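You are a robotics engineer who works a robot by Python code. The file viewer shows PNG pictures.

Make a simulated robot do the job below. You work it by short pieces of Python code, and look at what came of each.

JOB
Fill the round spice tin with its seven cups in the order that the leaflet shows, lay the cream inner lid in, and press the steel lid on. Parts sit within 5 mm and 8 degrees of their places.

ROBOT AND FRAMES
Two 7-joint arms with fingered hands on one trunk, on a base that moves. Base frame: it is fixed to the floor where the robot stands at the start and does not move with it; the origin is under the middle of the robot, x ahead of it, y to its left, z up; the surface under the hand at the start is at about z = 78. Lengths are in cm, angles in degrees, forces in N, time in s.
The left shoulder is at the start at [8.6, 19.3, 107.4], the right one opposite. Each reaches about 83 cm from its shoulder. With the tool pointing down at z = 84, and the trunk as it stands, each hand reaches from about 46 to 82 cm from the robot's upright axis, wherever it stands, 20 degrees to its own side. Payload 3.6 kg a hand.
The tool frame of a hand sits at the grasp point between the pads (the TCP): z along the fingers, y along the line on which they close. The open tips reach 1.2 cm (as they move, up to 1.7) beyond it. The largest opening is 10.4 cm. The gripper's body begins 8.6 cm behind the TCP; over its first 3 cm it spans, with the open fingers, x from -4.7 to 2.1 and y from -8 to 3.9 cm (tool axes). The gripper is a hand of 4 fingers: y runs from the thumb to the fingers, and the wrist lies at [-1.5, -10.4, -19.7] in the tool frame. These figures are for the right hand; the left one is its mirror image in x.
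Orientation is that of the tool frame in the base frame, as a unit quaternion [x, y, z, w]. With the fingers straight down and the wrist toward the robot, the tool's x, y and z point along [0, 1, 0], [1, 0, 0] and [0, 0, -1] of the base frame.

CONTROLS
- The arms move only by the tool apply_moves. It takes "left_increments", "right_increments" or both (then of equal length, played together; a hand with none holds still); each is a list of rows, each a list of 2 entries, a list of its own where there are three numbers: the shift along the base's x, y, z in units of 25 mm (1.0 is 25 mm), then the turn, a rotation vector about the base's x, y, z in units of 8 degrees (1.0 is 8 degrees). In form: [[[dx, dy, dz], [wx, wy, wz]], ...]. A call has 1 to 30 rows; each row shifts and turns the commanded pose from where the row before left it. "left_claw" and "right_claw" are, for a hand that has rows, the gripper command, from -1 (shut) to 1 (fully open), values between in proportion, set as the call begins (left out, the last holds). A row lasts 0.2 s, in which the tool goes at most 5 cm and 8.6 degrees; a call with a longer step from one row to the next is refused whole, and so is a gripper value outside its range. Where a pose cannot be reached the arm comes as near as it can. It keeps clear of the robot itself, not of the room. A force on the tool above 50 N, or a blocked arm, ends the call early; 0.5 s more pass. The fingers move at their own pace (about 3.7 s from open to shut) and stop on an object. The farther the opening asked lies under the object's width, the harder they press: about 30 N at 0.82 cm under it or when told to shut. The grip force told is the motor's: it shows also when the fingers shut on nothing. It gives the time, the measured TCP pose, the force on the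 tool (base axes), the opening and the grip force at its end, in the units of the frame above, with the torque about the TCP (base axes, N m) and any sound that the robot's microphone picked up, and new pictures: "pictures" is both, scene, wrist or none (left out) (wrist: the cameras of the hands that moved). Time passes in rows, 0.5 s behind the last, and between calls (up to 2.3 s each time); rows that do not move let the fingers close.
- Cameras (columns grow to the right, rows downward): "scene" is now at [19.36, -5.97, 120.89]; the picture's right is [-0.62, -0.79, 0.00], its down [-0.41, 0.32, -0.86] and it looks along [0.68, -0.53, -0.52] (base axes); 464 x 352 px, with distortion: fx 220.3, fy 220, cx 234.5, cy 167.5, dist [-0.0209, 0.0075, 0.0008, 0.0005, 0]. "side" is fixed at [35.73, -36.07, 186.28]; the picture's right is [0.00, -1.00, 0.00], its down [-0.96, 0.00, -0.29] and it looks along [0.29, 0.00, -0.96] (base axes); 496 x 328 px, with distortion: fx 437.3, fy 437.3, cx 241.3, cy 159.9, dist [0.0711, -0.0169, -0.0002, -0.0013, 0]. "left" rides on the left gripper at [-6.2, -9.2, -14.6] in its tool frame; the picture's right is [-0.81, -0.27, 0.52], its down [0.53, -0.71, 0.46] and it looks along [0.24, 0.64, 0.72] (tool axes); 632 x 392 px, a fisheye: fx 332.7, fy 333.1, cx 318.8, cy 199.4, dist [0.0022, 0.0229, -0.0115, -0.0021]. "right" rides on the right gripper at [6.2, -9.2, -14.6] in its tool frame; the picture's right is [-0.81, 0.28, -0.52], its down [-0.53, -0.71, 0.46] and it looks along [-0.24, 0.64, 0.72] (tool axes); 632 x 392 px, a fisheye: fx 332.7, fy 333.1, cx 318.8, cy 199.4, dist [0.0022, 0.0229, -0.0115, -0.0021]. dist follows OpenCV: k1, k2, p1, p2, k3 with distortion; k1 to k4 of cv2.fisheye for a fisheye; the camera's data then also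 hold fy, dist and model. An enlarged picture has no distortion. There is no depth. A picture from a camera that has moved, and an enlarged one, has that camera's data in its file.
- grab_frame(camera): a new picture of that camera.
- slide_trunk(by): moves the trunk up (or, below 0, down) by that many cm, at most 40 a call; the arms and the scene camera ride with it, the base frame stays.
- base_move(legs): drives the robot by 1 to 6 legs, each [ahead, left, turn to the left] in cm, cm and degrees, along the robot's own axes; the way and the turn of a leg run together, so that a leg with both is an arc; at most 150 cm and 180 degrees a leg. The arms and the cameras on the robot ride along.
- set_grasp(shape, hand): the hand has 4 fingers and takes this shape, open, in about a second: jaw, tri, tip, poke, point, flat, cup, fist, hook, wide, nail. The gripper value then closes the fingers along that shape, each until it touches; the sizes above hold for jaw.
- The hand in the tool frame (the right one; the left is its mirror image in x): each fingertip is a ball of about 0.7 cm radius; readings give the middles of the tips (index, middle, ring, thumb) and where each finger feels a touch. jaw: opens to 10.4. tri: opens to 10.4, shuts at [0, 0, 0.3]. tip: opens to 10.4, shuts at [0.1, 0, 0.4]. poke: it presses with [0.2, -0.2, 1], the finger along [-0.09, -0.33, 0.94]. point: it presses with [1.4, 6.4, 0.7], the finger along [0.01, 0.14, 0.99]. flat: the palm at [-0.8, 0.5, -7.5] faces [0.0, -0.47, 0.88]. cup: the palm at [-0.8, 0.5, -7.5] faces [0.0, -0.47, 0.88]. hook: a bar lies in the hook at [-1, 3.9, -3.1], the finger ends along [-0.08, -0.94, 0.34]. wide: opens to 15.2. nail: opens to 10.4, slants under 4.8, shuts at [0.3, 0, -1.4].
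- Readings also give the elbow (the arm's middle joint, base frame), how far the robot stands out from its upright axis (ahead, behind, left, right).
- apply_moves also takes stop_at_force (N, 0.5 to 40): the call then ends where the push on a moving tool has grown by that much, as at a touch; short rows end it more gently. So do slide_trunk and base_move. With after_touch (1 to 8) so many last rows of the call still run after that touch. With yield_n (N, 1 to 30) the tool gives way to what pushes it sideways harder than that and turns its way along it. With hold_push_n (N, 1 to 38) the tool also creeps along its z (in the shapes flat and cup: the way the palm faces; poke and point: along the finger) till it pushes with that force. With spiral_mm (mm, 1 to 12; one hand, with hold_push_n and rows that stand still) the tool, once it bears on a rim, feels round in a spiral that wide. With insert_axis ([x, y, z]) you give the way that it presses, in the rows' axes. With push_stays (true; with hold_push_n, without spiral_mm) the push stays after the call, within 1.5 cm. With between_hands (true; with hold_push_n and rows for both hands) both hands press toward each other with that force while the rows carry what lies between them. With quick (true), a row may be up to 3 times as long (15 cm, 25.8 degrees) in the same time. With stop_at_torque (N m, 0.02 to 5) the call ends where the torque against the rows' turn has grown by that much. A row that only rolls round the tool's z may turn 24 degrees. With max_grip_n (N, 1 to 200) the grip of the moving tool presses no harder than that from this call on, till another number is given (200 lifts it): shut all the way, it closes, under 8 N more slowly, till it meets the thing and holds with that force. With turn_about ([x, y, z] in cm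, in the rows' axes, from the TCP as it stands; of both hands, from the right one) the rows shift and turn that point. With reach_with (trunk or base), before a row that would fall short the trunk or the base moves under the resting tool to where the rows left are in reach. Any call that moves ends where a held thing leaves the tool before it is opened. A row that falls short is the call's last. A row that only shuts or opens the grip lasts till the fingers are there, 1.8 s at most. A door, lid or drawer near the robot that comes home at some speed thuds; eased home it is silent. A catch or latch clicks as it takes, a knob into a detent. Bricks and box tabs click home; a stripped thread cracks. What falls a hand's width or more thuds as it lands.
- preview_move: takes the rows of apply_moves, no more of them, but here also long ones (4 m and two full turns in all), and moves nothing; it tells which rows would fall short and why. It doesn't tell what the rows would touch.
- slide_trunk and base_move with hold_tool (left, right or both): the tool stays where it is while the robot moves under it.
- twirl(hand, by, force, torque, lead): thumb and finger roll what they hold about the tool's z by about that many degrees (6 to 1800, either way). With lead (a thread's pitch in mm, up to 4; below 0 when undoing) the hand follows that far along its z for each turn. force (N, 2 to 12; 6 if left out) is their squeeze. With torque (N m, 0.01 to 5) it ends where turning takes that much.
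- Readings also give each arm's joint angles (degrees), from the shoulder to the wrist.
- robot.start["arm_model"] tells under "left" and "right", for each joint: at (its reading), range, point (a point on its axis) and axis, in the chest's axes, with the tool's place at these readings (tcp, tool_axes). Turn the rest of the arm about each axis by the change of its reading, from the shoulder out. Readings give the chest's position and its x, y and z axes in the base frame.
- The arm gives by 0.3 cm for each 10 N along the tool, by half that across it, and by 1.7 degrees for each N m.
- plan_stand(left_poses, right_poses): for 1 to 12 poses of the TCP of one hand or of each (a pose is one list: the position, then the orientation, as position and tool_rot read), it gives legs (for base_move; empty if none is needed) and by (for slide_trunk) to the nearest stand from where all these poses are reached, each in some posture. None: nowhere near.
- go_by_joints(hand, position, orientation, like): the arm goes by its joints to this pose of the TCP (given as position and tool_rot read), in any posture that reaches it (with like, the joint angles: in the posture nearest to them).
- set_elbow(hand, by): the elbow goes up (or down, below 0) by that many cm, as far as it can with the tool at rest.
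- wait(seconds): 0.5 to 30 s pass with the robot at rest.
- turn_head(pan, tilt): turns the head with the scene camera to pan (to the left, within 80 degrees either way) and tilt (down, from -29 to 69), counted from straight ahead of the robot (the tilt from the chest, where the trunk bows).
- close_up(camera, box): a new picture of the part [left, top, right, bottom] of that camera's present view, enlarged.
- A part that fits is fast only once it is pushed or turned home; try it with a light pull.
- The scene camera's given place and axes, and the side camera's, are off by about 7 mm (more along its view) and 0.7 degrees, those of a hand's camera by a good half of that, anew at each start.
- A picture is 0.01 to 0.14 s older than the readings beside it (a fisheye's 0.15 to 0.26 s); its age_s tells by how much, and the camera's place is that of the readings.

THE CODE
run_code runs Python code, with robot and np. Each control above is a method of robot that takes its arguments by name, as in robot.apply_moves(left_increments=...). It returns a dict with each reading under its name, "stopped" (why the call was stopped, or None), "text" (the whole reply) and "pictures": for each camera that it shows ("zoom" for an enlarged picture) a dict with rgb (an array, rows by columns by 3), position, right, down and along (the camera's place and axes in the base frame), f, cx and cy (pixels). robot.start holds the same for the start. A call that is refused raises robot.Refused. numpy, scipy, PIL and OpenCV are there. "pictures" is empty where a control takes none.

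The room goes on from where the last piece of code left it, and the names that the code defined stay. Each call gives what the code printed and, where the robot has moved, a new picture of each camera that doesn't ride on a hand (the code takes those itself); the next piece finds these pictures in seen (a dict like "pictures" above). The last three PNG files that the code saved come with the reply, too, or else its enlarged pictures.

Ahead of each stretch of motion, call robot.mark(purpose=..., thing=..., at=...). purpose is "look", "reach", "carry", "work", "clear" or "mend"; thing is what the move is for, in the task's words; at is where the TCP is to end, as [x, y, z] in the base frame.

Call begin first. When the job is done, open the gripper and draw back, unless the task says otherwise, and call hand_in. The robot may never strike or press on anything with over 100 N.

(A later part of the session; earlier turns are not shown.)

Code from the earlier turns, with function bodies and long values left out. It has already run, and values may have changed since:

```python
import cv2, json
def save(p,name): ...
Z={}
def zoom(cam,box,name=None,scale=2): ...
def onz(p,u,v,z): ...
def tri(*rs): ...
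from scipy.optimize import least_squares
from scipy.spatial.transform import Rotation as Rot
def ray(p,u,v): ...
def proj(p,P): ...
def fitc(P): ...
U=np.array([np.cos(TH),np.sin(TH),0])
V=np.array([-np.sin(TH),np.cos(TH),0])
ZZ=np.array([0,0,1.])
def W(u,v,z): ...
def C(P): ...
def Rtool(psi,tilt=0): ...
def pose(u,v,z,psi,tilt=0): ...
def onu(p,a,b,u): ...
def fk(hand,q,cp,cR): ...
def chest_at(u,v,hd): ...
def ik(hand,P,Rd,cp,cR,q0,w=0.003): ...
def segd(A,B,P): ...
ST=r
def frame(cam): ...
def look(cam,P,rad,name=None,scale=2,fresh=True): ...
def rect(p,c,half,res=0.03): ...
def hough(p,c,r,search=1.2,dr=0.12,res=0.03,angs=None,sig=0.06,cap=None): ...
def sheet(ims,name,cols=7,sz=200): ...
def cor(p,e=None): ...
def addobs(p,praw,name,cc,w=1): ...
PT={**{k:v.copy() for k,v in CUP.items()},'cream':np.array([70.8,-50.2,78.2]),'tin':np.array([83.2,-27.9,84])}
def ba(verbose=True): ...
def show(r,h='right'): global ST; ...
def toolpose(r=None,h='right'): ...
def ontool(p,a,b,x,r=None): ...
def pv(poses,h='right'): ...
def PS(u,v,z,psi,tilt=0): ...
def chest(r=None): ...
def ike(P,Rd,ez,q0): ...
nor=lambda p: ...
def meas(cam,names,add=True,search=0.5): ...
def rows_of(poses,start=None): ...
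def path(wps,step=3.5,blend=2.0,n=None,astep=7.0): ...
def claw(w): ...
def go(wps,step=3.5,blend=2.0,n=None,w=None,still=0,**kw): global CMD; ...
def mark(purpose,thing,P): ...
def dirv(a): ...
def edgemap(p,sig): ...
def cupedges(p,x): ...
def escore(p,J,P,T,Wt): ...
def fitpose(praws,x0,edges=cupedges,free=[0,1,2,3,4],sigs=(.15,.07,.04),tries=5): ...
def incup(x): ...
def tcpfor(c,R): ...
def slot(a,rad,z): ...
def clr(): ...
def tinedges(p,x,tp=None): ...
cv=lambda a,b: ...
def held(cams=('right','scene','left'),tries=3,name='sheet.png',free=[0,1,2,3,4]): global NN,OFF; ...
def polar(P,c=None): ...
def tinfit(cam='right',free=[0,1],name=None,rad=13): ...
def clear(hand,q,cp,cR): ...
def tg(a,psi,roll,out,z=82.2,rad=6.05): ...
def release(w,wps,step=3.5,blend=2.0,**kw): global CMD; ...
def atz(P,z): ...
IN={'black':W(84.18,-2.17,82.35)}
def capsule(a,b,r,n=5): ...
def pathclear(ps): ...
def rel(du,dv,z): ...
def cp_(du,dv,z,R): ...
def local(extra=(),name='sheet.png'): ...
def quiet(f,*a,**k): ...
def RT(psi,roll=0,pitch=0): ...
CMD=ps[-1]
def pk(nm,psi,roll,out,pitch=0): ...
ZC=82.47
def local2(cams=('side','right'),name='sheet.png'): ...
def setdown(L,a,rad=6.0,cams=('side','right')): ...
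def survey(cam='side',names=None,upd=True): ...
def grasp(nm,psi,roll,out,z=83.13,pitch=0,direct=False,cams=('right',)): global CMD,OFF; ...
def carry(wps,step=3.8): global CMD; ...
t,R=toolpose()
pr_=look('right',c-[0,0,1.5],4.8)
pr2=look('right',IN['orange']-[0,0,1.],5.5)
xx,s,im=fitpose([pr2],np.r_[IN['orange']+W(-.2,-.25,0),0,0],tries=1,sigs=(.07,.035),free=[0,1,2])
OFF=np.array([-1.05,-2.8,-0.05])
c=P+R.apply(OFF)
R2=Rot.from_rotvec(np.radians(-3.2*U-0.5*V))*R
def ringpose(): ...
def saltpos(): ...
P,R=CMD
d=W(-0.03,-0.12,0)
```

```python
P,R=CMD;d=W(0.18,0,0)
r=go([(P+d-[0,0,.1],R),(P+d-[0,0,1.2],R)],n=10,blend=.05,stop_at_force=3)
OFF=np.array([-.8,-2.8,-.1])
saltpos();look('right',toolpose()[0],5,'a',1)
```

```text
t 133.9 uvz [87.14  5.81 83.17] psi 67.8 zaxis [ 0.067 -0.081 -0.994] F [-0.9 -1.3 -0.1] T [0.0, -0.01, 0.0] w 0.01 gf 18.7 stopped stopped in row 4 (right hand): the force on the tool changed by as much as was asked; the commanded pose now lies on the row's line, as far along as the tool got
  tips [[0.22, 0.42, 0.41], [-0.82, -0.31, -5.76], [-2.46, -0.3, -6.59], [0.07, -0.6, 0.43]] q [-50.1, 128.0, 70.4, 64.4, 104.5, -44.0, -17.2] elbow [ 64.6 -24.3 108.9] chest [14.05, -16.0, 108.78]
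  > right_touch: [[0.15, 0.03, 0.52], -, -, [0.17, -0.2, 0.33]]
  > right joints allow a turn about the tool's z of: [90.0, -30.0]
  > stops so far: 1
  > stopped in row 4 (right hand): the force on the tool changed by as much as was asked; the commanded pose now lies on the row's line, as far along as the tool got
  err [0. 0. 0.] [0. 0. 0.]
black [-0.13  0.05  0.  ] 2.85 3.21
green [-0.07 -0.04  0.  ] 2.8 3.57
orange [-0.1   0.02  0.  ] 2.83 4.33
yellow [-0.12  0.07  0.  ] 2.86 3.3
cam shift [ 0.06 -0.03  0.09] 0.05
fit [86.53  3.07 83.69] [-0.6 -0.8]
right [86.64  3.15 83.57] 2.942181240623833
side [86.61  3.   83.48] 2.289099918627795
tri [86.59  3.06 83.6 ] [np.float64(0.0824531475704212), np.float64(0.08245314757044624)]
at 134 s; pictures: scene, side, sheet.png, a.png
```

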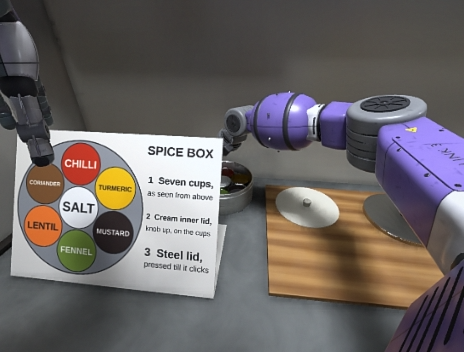

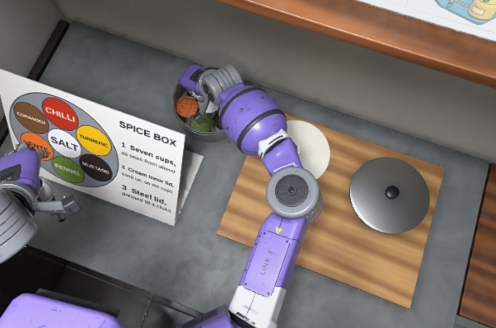

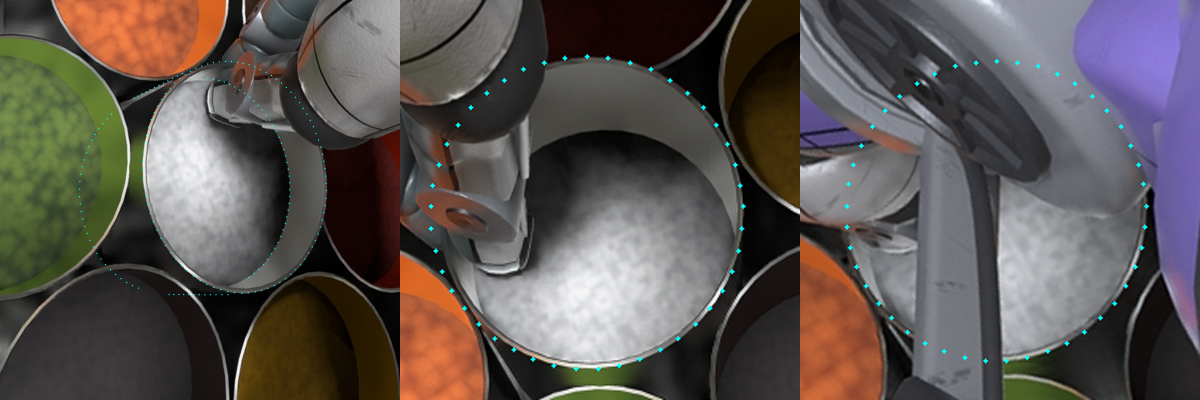

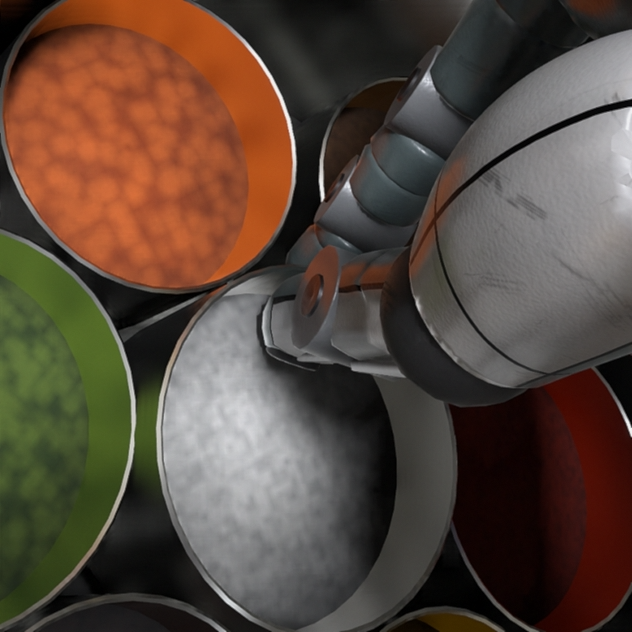

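```python
P,R=CMD
mark('clear','salt cup',P+[0,0,2.5])
r=go([(P+[0,0,.1],R)],n=1,still=3,w=0,max_grip_n=1)
look('right',toolpose()[0],5,'a',1)
P,R=CMD
ps=[(P,R),(P+[0,0,.3],R),(P+[0,0,1.2],R),(P+[0,0,2.2],R),(P+[0,0,2.8],R)]
r=robot.apply_moves(right_increments=rows_of(ps),right_claw=claw(0.8));CMD=ps[-1];show(r)
IN['white']=W(87,3.08,ZC)
look('right',IN['white'],8,'b',1)
```

```text
t 135.2 uvz [87.28  5.96 83.3 ] psi 67.8 zaxis [ 0.065 -0.083 -0.994] F [-1.  -0.8 -1.2] T [0.01, -0.02, 0.0] w 0.01 gf 1.5 stopped None
  tips [[0.22, 0.42, 0.41], [-0.86, -0.45, -5.33], [-2.51, -0.6, -6.09], [0.0, -0.87, 0.44]] q [-50.1, 128.2, 70.5, 64.0, 104.6, -44.1, -17.4] elbow [ 65.  -24.  108.9] chest [14.05, -16.01, 108.78]
  > left_mean force: [-0.13, 0.17, 0.28]
  > right_mean force: [-0.95, -0.65, -0.44]
  > right_touch: [[0.03, 0.08, 0.59], -, -, [0.15, -0.48, 0.34]]
  > right joints allow a turn about the tool's z of: [90.0, -30.0]
  > stops so far: 1
  err [0.15 0.15 0.03] [-0.11  0.12 -0.01]
t 137.5 uvz [87.26  5.85 86.28] psi 67.8 zaxis [ 0.065 -0.083 -0.994] F [0.2 0.4 1. ] T [-0.03, 0.01, -0.02] w 0.9 gf 0.1 stopped None
  tips [[0.1, 1.27, 0.46], [-0.87, -0.43, -4.72], [-2.48, -0.74, -5.59], [0.04, -1.15, 0.29]] q [-46.8, 127.8, 70.5, 64.7, 104.7, -47.3, -16.8] elbow [ 64.6 -24.6 110.3] chest [14.06, -16.0, 108.78]
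  > right joints allow a turn about the tool's z of: [100.0, -30.0]
  > stops so far: 1
at 137 s; pictures: scene, side, a.png, b.png
```

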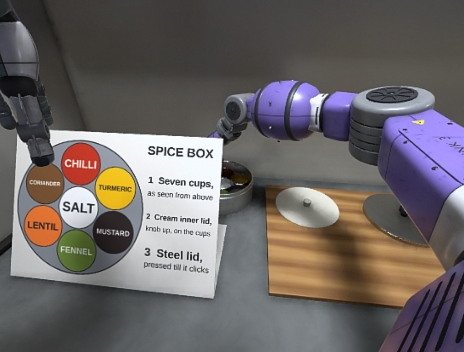

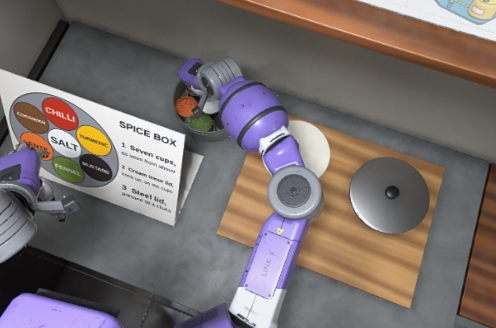

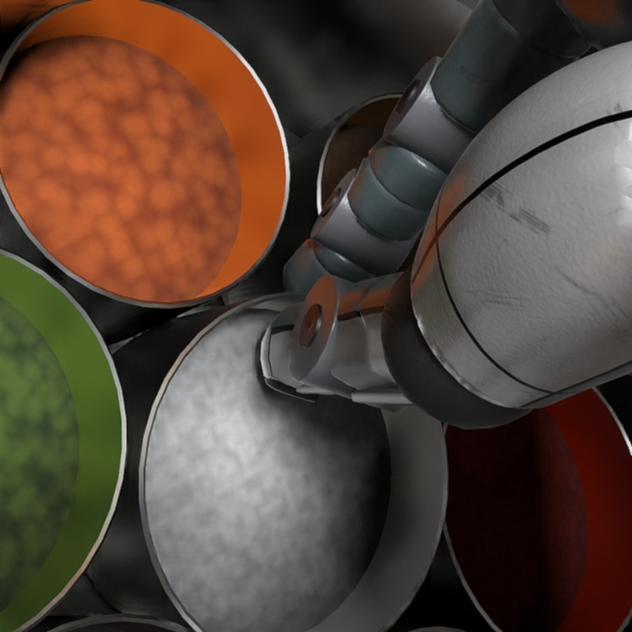

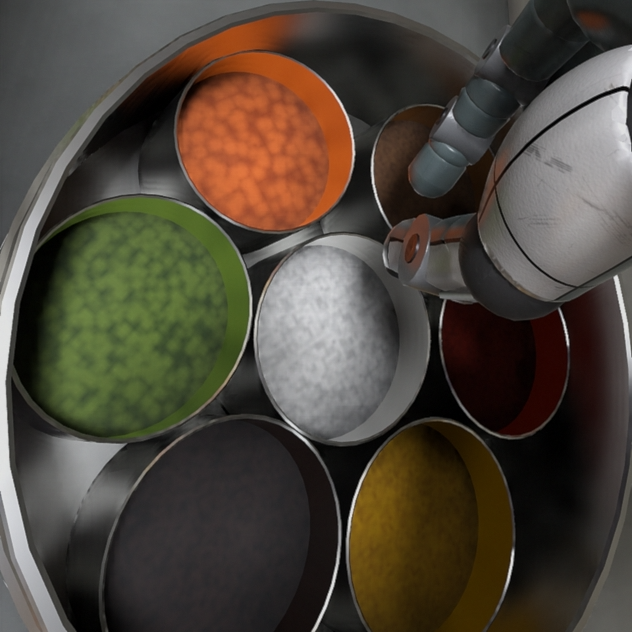

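```python
P,R=CMD;Rk=RT(55)
K=atz(PT['cream'],84.5)
wps=[(atz(P+W(-.3,-3,0),88.3),RT(66,2,-2)),(atz(K+W(.3,4,0),88),Rk),(K,Rk)]
pathclear(path(wps));txt=pv(path(wps)+[(atz(K,80.5),Rk)]);print(txt)
mark('reach','cream inner lid',atz(K,80.8))
r=go(wps,w=3.6,max_grip_n=12)
ims=survey();sheet(ims,'sheet.png',7,200)
look('scene',atz(K,80.3),3.5,'a');look('right',atz(K,80.3),3.5,'b',1)
```

```text
path clearance leaflet 3.8 tin 1.97
every row is in reach
right fingertips at the last pose, as now bent (base frame): [[71.4, -49.1, 80.2], [70.6, -50.8, 85.3], [71.3, -52.3, 86.1], [69.5, -50.5, 80.3]]
t 140.2 uvz [ 83.5  -21.95  84.57] psi 55.4 zaxis [ 0.004 -0.002 -1.   ] F [-1.2 -0.3  0. ] T [-0.01, -0.02, 0.03] w 3.35 gf 0.0 stopped None
  tips [[0.04, 2.51, 0.4], [-0.87, -0.43, -4.72], [-2.48, -0.74, -5.59], [-0.08, -2.57, 0.23]] q [-33.2, 80.9, 65.1, 91.0, 100.1, -52.9, -23.5] elbow [ 54.  -46.4 105.5] chest [14.06, -16.0, 108.78]
  > right joints allow a turn about the tool's z of: [200.0, -100.0]
  > stops so far: 1
  err [ 0.15 -0.03  0.07] [-0.14 -0.21  0.42]
tin by side [87.08  3.09 85.03] 2.71
black [84.08 -2.09 82.47] d [ 0.01 -0.03] 3.04 (5.98, -120.1)
green [81.11  3.1  82.47] d [ 0.04 -0.01] 3.29 (5.97, 179.9)
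orange [84.    8.31 82.47] d [0.03 0.09] 3.86 (6.06, 120.5)
brown [90.43  8.09 82.47] d [ 0.21 -0.09] 3.41 (6.02, 56.2)
red [93.07  2.96 82.47] d [ 0.12 -0.04] 4.1 (5.99, -1.2)
yellow [89.99 -2.2  82.47] d [0.03 0.03] 4.23 (6.03, -61.2)
white [86.94  2.93 82.47] d [-0.06 -0.15] 3.79 (0.21, -131.2)
at 140 s; pictures: scene, side, sheet.png, a.png, b.png
```

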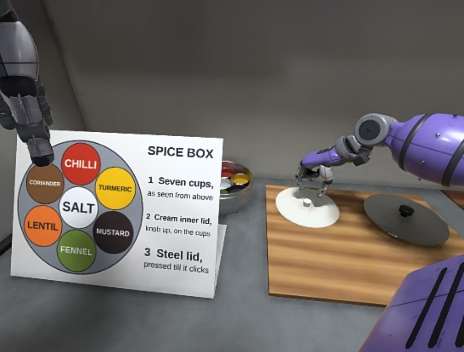

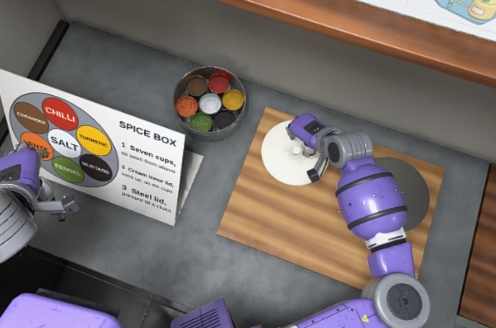

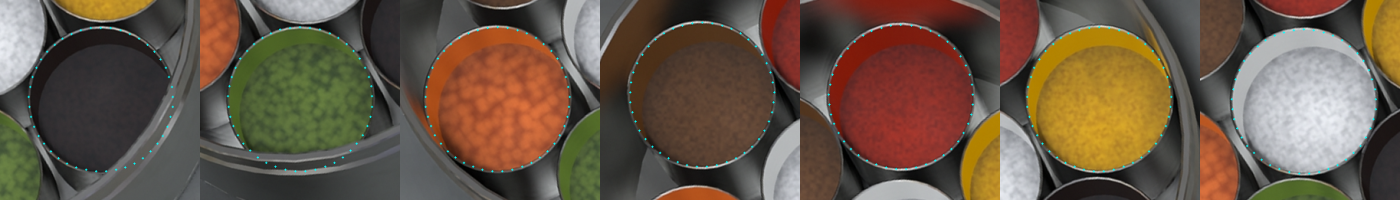

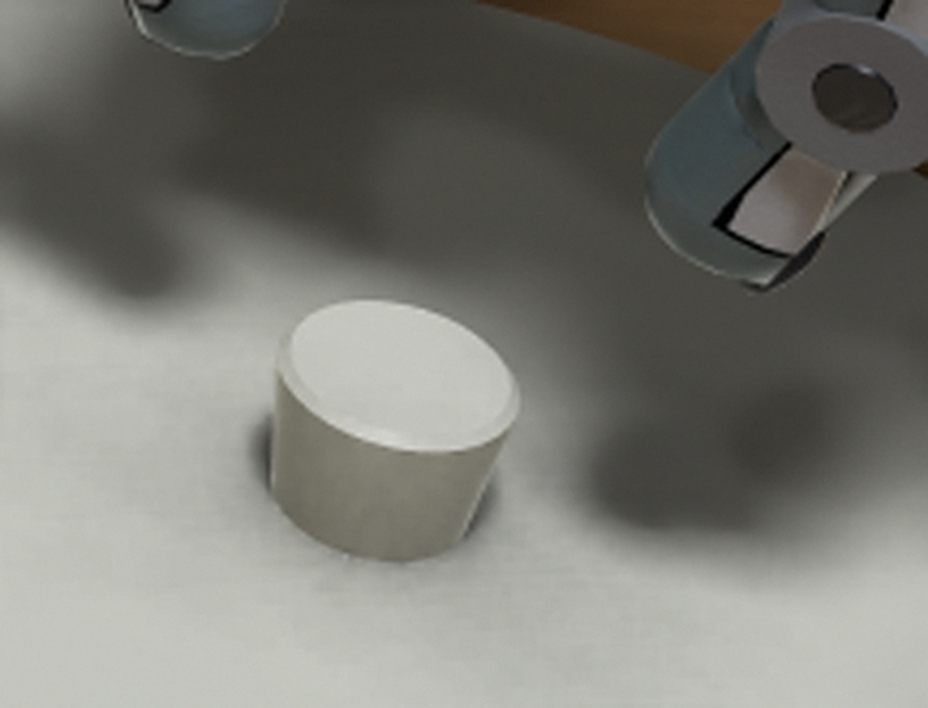

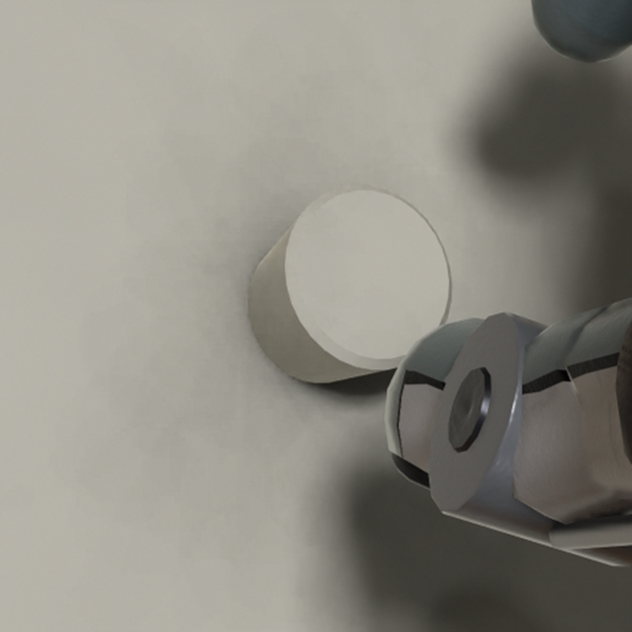

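```python
pa,pb=cor(Z['a']),cor(Z['b'])
X,e=tri(ray(pa,402/2,371/2),ray(pb,371,274));print(C(X),e)
for z in (80.6,80.8): print(z,fitc(C([onz(pb,a,b,z) for a,b in [(285,265),(360,188),(451,285),(370,371),(305,335),(310,205),(430,225)]])),fitc(C([onz(pa,a/2,b/2,z) for a,b in [(277,365),(365,301),(520,400),(430,452),(320,425)]])))
print(fitc(C([onz(pb,a,b,79.39) for a,b in [(255,270),(250,315),(275,363),(325,383)]])),fitc(C([onz(pa,a/2,b/2,79.39) for a,b in [(272,490),(310,538),(400,561),(460,542)]])))
ims=[]
for cam in ('side','scene','right'):
    p=cor(look(cam,PT['cream'],11.5));cc,rr,s,vis=hough(p,PT['cream'],8.78,search=.5,res=.04,sig=.04,dr=.1);ims.append(vis);print(cam,C(cc).round(2),round(rr,3),s)
sheet(ims,'sheet.png',3,400)
```

```text
[ 83.13749839 -21.99275648  81.01984753] [np.float64(0.04204398062683685), np.float64(0.042043980626832865)]
80.6 (array([ 83.32, -21.97]), np.float64(1.12), array([-0.01, -0.01, -0.  , -0.01,  0.02,  0.  ,  0.01])) (array([ 83.63, -22.07]), np.float64(1.13), array([-0.03,  0.01,  0.01, -0.03,  0.04]))
80.8 (array([ 83.2 , -22.02]), np.float64(1.11), array([-0.01, -0.01, -0.  , -0.01,  0.02,  0.  ,  0.01])) (array([ 83.38, -21.99]), np.float64(1.12), array([-0.03,  0.01,  0.01, -0.03,  0.04]))
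(array([ 83.22, -21.99]), np.float64(0.93), array([ 0., -0.,  0., -0.])) (array([ 83.28, -21.98]), np.float64(0.91), array([-0.01,  0.02, -0.02,  0.01]))
side [ 83.33 -21.92  79.39] 8.795 3.004782984125024
scene [ 83.33 -21.96  79.39] 8.794 3.892777024117579
right [ 83.17 -21.99  79.39] 8.786 3.2370496698534175
at 140 s; pictures: sheet.png
```

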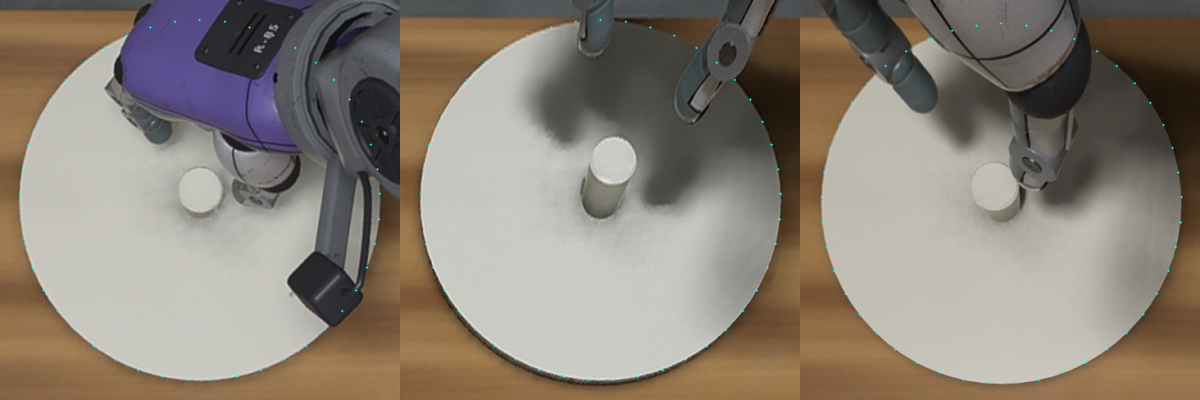

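```python
P,R=CMD;P=P+W(-.2,-.03,0)
r=go([(atz(P,83),R),(atz(P,80.62),R)],n=9,blend=.5,stop_at_force=3)
def tipview(cams,c,rad,name='sheet.png'):
    t,R=toolpose();tips=t+R.apply(ST['right_fingertips']);ims=[]
    for cam in cams:
        praw=look(cam,c,rad);Z['tv_'+cam]=praw;p=cor(praw);im=cv2.resize(p['rgb'],None,fx=2,fy=2,interpolation=cv2.INTER_CUBIC)
        for X,rr in ((tips[0],.7),(tips[3],.8)):
            q=proj(p,X)[0]*2;cv2.circle(im,(int(q[0]),int(q[1])),int(2*p['f']*rr/((X-p['position'])@p['along'])),(0,255,0),2)
        ims.append(im)
    sheet(ims,name,len(ims),500)
tipview(('right','scene','side'),atz(K,80.5),4.5)
for cam in ('right','scene','side'):
    cc,rr,s,vis=hough(cor(Z['tv_'+cam]),W(83.25,-22,80.85),1.1,search=.4,dr=0,res=.02,sig=.03);t,R=toolpose();print(cam,C(cc).round(2),R.inv().apply(cc-t).round(2))
```

```text
t 142.4 uvz [ 83.34 -21.91  80.76] psi 55.4 zaxis [ 0.004 -0.002 -1.   ] F [-1.1  0.2  0.2] T [0.02, -0.06, 0.0] w 3.36 gf 0.0 stopped None
  tips [[-0.05, 2.45, 0.37], [-0.87, -0.43, -4.72], [-2.48, -0.74, -5.59], [-0.08, -2.57, 0.23]] q [-38.8, 81.9, 62.3, 90.3, 102.8, -44.8, -25.9] elbow [ 54.  -46.3 105.7] chest [14.06, -15.99, 108.78]
  > right_touch: [[0.29, 2.69, 1.28], -, -, -]
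  > right joints allow a turn about the tool's z of: [200.0, -90.0]
  > stops so far: 1
  err [0.19 0.05 0.14] [-0.14 -0.21  0.42]
right [ 83.33 -22.02  80.85] [-0.06 -0.1  -0.09]
scene [ 83.34 -21.99  80.85] [-0.05 -0.06 -0.09]
side [ 83.36 -22.08  80.85] [-0.11 -0.13 -0.09]
at 142 s; pictures: scene, side, sheet.png
```

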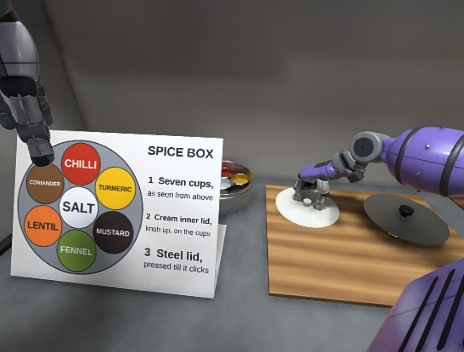

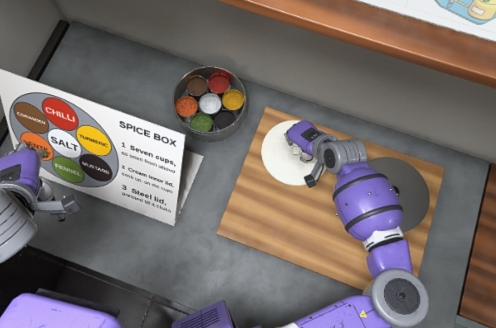

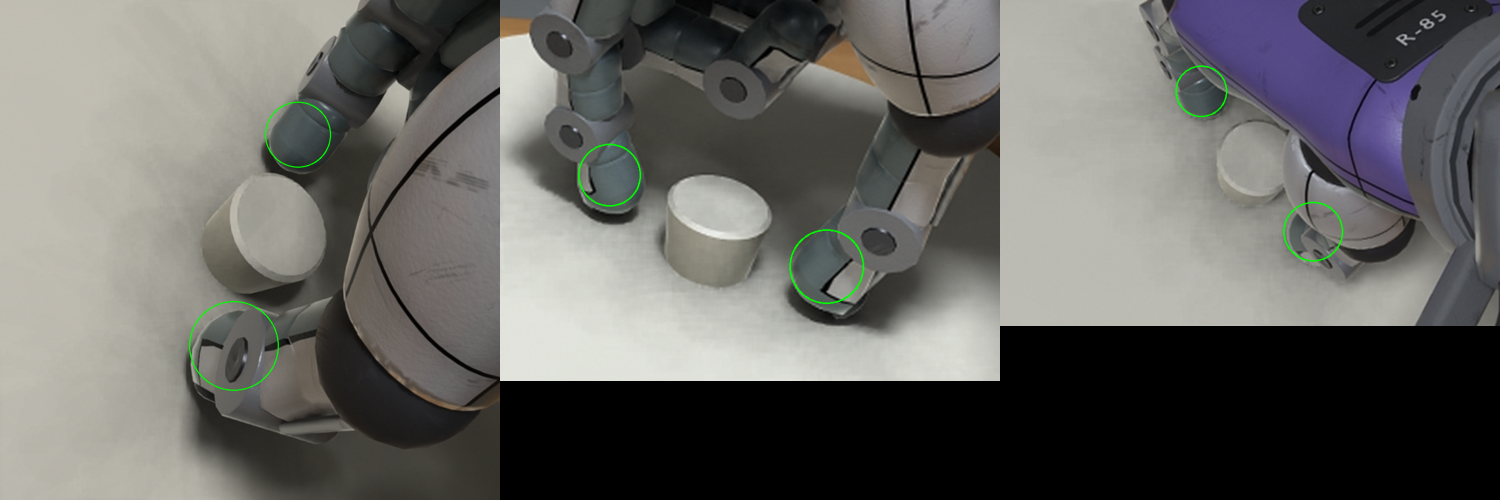

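```python
P,R=CMD
r=go([(P+[0,0,.12]+R.apply([-.06,-.04,0]),R)],n=1,still=4,w=0,max_grip_n=15)
def discedges(rad):
    def f(p,x):
        Rc=Rot.from_rotvec(np.radians(x[3]*U+x[4]*V));n=Rc.apply(ZZ);a=np.radians(np.arange(0,360,2.5));e=Rc.apply(np.c_[np.cos(a),np.sin(a),0*a])
        return x[:3]+rad*e,np.cross(n,e),np.ones(len(a))
    return f
def lidfit(cams,edges,rad=11.5,name='sheet.png',free=[0,1,2,3,4],upd=True):
    global OFF
    t,R=toolpose();c=t+R.apply(OFF)
    x,s,ims=fitpose([look(k,c,rad) for k in cams],np.r_[c,0,0],edges=edges,tries=2,free=free)
    o=incup(x)[0]
    if upd: OFF=o
    print(cams,'lid',C(x[:3]).round(2),'tilt',x[3:].round(2),round(s,2),'OFF',o.round(2))
    if name: sheet(ims,name,len(ims),480)
    return x
if ST['right_gripper_force']>10 and ST['right_gripper_width']>1.2:
    OFF=np.array([0,0,1.4]);mark('carry','cream inner lid',atz(PT['tin'],84.1))
    r=go([(CMD[0]+[0,0,2.5],R)],n=5)
    x=lidfit(('right','scene','side'),discedges(8.79))
```

```text
t 143.8 uvz [ 83.33 -21.94  80.93] psi 55.4 zaxis [ 0.001 -0.004 -1.   ] F [ 1.  -0.7 -0.5] T [0.0, -0.02, 0.0] w 1.59 gf 14.6 stopped None
  tips [[0.35, 1.25, 0.36], [-0.86, -0.48, -4.92], [-2.46, -0.71, -5.8], [-0.01, -1.76, 0.3]] q [-38.7, 81.8, 62.4, 90.3, 102.7, -45.1, -25.8] elbow [ 54.  -46.3 105.7] chest [14.07, -16.0, 108.78]
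  > left_mean force: [0.34, -0.05, -0.24]
  > right_mean force: [0.12, -0.11, 0.22]
  > right_touch: [[0.23, 0.78, 0.31], -, -, [0.15, -1.17, 0.19]]
  > right joints allow a turn about the tool's z of: [200.0, -90.0]
  > stops so far: 1
  err [0.15 0.08 0.19] [-0.24 -0.08  0.42]
t 145.1 uvz [ 83.28 -21.89  83.23] psi 55.4 zaxis [ 0.003 -0.004 -1.   ] F [ 0.2 -0.3 -0.9] T [0.0, 0.0, -0.02] w 1.49 gf 15.5 stopped None
  tips [[0.41, 1.18, 0.47], [-0.92, -0.31, -5.87], [-2.5, -0.51, -6.49], [0.07, -1.72, 0.11]] q [-36.6, 80.9, 65.5, 91.3, 100.8, -50.0, -24.0] elbow [ 54.  -46.3 105.7] chest [14.07, -15.99, 108.78]
  > right_touch: [[0.28, 0.77, 0.41], -, -, [0.23, -1.22, 0.22]]
  > right joints allow a turn about the tool's z of: [200.0, -100.0]
  > stops so far: 1
  err [ 0.1   0.14 -0.01] [-0.26 -0.2   0.42]
('right', 'scene', 'side') lid [ 82.95 -22.01  81.97] tilt [-1.12  1.  ] 11.91 OFF [ 0.21 -0.29  1.26]
at 145 s; pictures: scene, side, sheet.png
```

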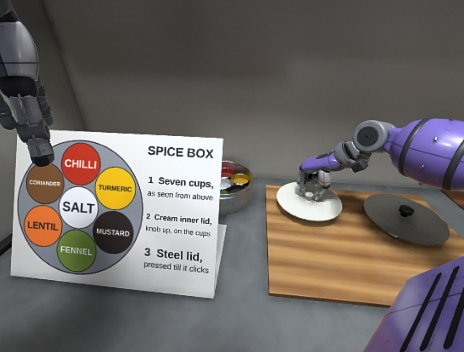

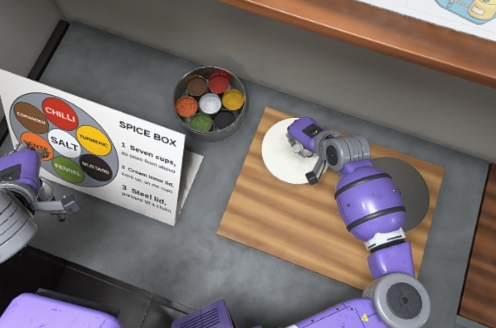

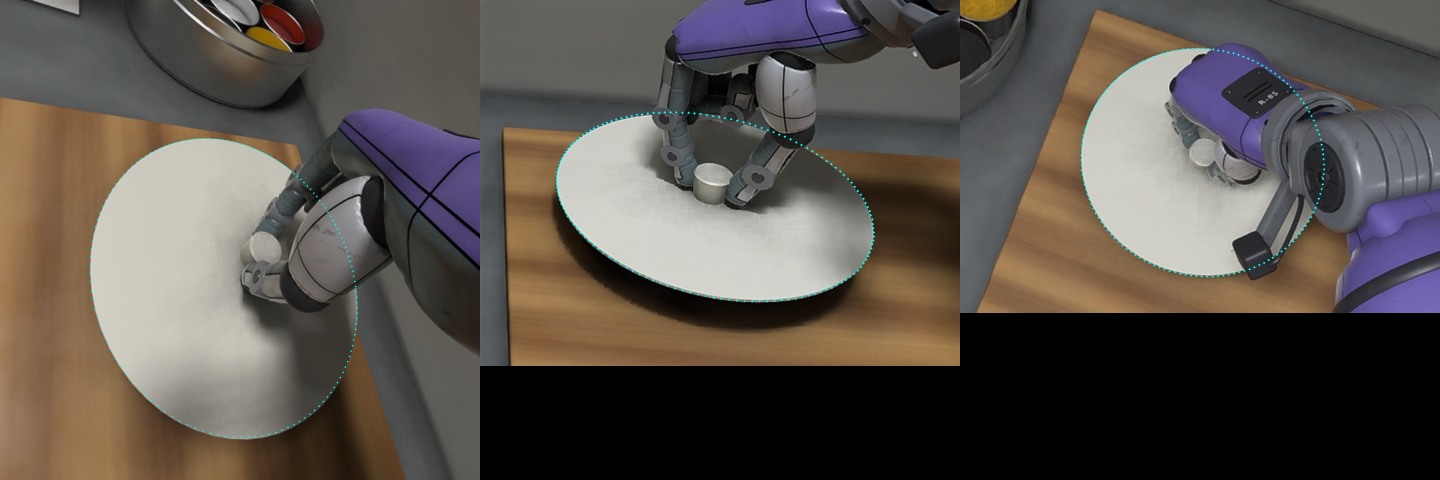

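```python
PT['tin']=W(87.08,3.08,85.03)
def level(x,R,dpsi=0): return Rot.from_euler('z',dpsi,degrees=True)*Rot.from_rotvec(-np.radians(x[3]*U+x[4]*V))*R
P,R=CMD;Rk=level(x,R,10)
wps=[(atz(P+W(.5,2,0),88.3),R),cp_(-1.5,-12,87.3,Rk),cp_(0,0,86.9,Rk),cp_(0,0,86.2,Rk)]
ps=path(wps,3.0);pathclear(ps);print([(polar(P+R.apply(OFF))[0],round(float((P+R.apply(OFF))[2]),1)) for P,R in ps]);txt=pv(ps+[cp_(0,0,82.5,Rk)]);print(txt)
if txt.startswith('every'):
    r=go(wps,step=3.0);clr()
    x=lidfit(('right','scene','side'),discedges(8.79))
    for cam in('right','scene','side'): lidfit((cam,),discedges(8.79),name=None,upd=False)
```

```text
path clearance leaflet 5.2 tin 2.25
[(25.2, 82.9), (24.46, 84.7), (22.86, 86.8), (20.08, 87.1), (17.11, 87.2), (14.15, 87.3), (11.18, 87.3), (8.21, 87.2), (5.24, 87.1), (2.27, 87.0), (0.64, 86.6), (0.0, 86.2)]
every row is in reach
right fingertips at the last pose, as now bent (base frame): [[83.6, -26.6, 83.5], [83.3, -28.7, 89.6], [84.3, -29.9, 90.3], [81.8, -28.8, 83.6]]
t 148.0 uvz [87.51  3.24 87.56] psi 65.3 zaxis [ 0.017  0.023 -1.   ] F [-0.3 -0.6 -1. ] T [0.0, -0.01, 0.02] w 1.5 gf 14.8 stopped None
  tips [[0.3, 1.22, 0.42], [-0.92, -0.31, -5.87], [-2.48, -0.45, -6.55], [0.32, -1.64, 0.2]] q [-42.7, 121.7, 66.9, 68.2, 112.6, -44.4, -19.2] elbow [ 64.6 -27.9 110.7] chest [14.17, -16.0, 108.52]
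  > right_touch: [[0.33, 0.82, 0.4], -, -, [0.3, -1.2, 0.22]]
  > right joints allow a turn about the tool's z of: [110.0, -40.0]
  > stops so far: 1
  err [0.13 0.01 0.1 ] [ 0.06 -0.19  0.31]
  clear {'fore': 10.9, 'wrist': 10.6, 'cam': 5.2, 'wall': 9.4}
('right', 'scene', 'side') lid [87.19  3.4  86.19] tilt [0.96 1.11] 11.08 OFF [ 0.37 -0.02  1.37]
('right',) lid [87.19  3.4  86.27] tilt [0.57 1.43] 4.46 OFF [ 0.36 -0.02  1.29]
('scene',) lid [85.8   3.33 87.83] tilt [ 6.02 -1.09] 2.62 OFF [ 1.59 -0.61 -0.3 ]
('side',) lid [87.64  3.87 84.55] tilt [3.76 2.39] 4.57 OFF [0.16 0.55 3.02]
at 148 s; pictures: scene, side, sheet.png
```

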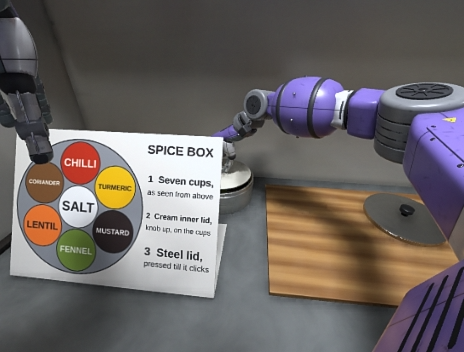

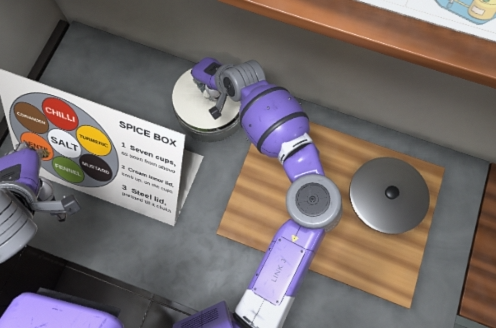

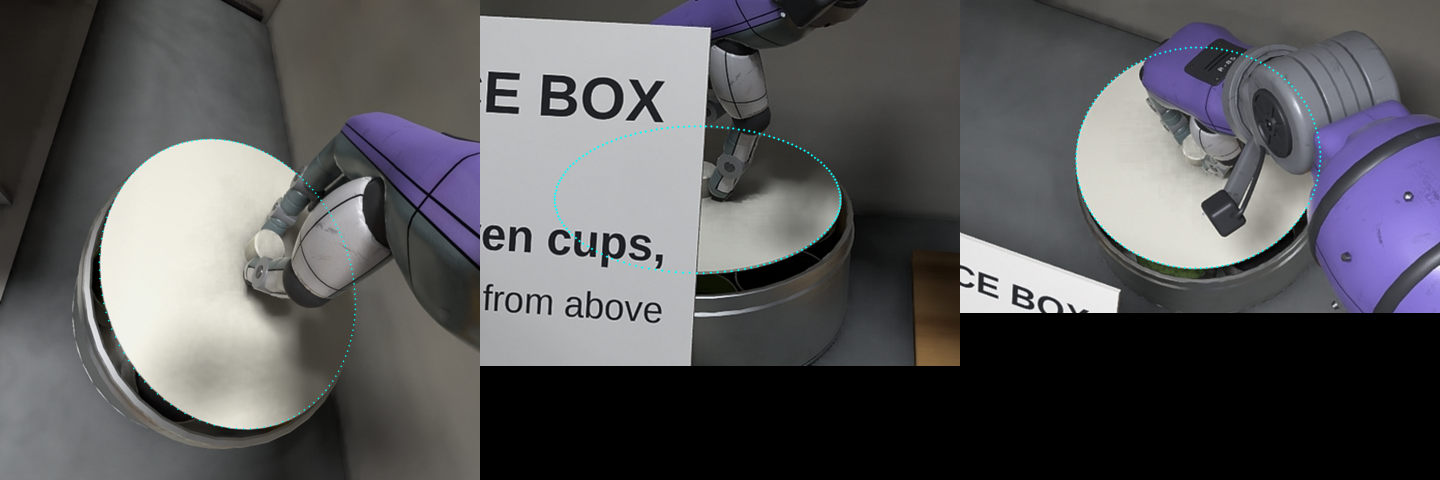

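```python
P,R=CMD;c=P+R.apply(OFF);Rk=level(np.r_[0,0,0,.8,1.2],R)
r=go([(c+W(-.1,-.3,-.55)-Rk.apply(OFF),Rk)],n=3)
x=lidfit(('right','scene','side'),discedges(8.79))
xs=lidfit(('side',),discedges(8.79),name=None,upd=False,free=[0,1])
```

```text
t 149.0 uvz [87.42  3.   87.04] psi 65.2 zaxis [ 0.034  0.013 -0.999] F [-0.3 -0.6  0.3] T [0.01, 0.0, 0.01] w 1.5 gf 15.0 stopped None
  tips [[0.3, 1.22, 0.42], [-0.92, -0.31, -5.87], [-2.48, -0.45, -6.55], [0.32, -1.64, 0.2]] q [-42.4, 121.0, 65.8, 69.9, 110.6, -43.2, -17.8] elbow [ 64.1 -28.1 110.7] chest [14.18, -16.0, 108.52]
  > right_touch: [[0.28, 0.9, 0.43], -, -, [0.33, -1.26, 0.24]]
  > right joints allow a turn about the tool's z of: [110.0, -40.0]
  > stops so far: 1
  err [0.18 0.06 0.12] [0.25 0.01 0.15]
('right', 'scene', 'side') lid [87.01  3.03 85.61] tilt [0.19 0.4 ] 11.23 OFF [ 0.42 -0.18  1.41]
('side',) lid [87.03  3.07 85.61] tilt [0. 0.] 4.51 OFF [ 0.42 -0.14  1.41]
at 149 s; pictures: scene, side, sheet.png
```

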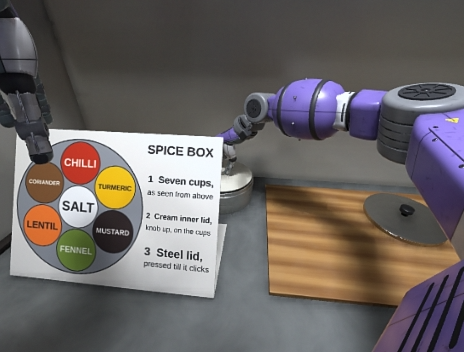

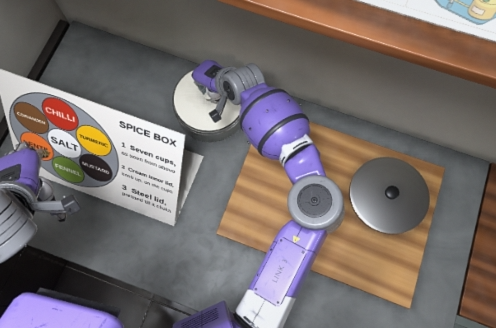

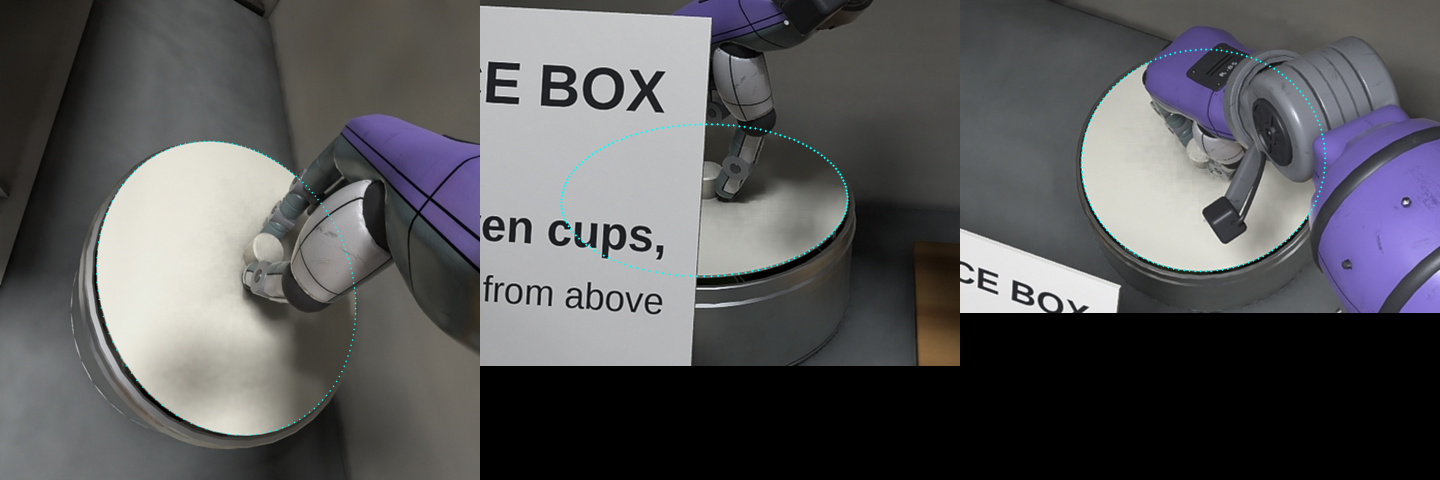

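```python
P,R=CMD;d=W(.06,.03,0)
r=go([(P+d-[0,0,.2],R),(P+d-[0,0,3.2],R)],n=14,blend=.1,stop_at_force=2.5)
x=lidfit(('right','side'),discedges(8.79))
```

```text
t 152.3 uvz [87.44  3.12 84.27] psi 65.2 zaxis [ 0.034  0.013 -0.999] F [1.1 0.5 0.5] T [0.05, -0.04, -0.01] w 1.5 gf 15.0 stopped stopped in row 14 (right hand): the force on the tool changed by as much as was asked; the commanded pose now lies on the row's line, as far along as the tool got
  tips [[0.3, 1.22, 0.42], [-0.92, -0.31, -5.87], [-2.48, -0.45, -6.55], [0.32, -1.64, 0.2]] q [-45.8, 121.7, 65.4, 68.9, 111.7, -39.8, -19.3] elbow [ 64.2 -27.9 109.6] chest [14.17, -16.0, 108.52]
  > right_touch: [[0.33, 0.79, 0.4], -, -, [0.37, -1.18, 0.2]]
  > right joints allow a turn about the tool's z of: [110.0, -40.0]
  > stops so far: 1
  > stopped in row 14 (right hand): the force on the tool changed by as much as was asked; the commanded pose now lies on the row's line, as far along as the tool got
  err [0. 0. 0.] [0. 0. 0.]
('right', 'side') lid [87.4   3.12 83.4 ] tilt [-3.3   1.62] 5.0 OFF [ 0.06 -0.04  0.87]
at 152 s; pictures: scene, side, sheet.png
```

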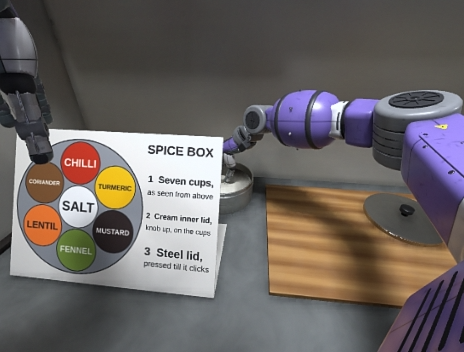

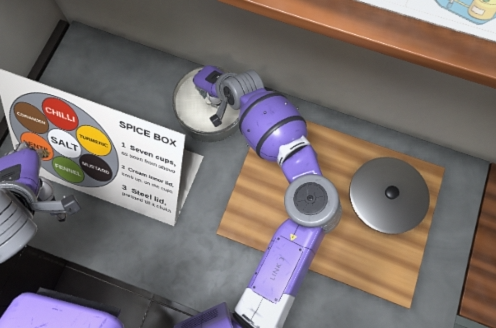

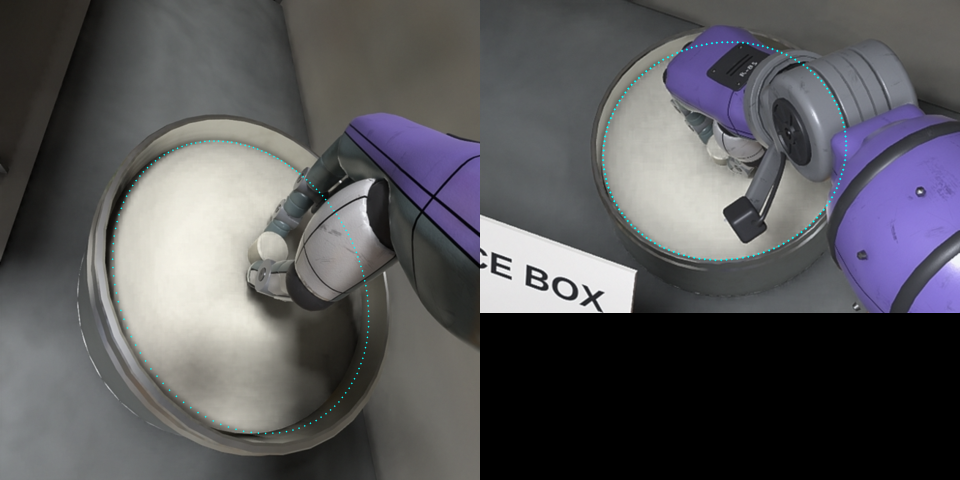

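```python
SL=W(80.9,-47.1,80.5)
look('scene',SL,11.5,'a');look('scene',SL+[0,0,1.2],3.5,'b');look('side',SL,11.5,'c')
```

```text
at 152 s; pictures: a.png, b.png, c.png
```

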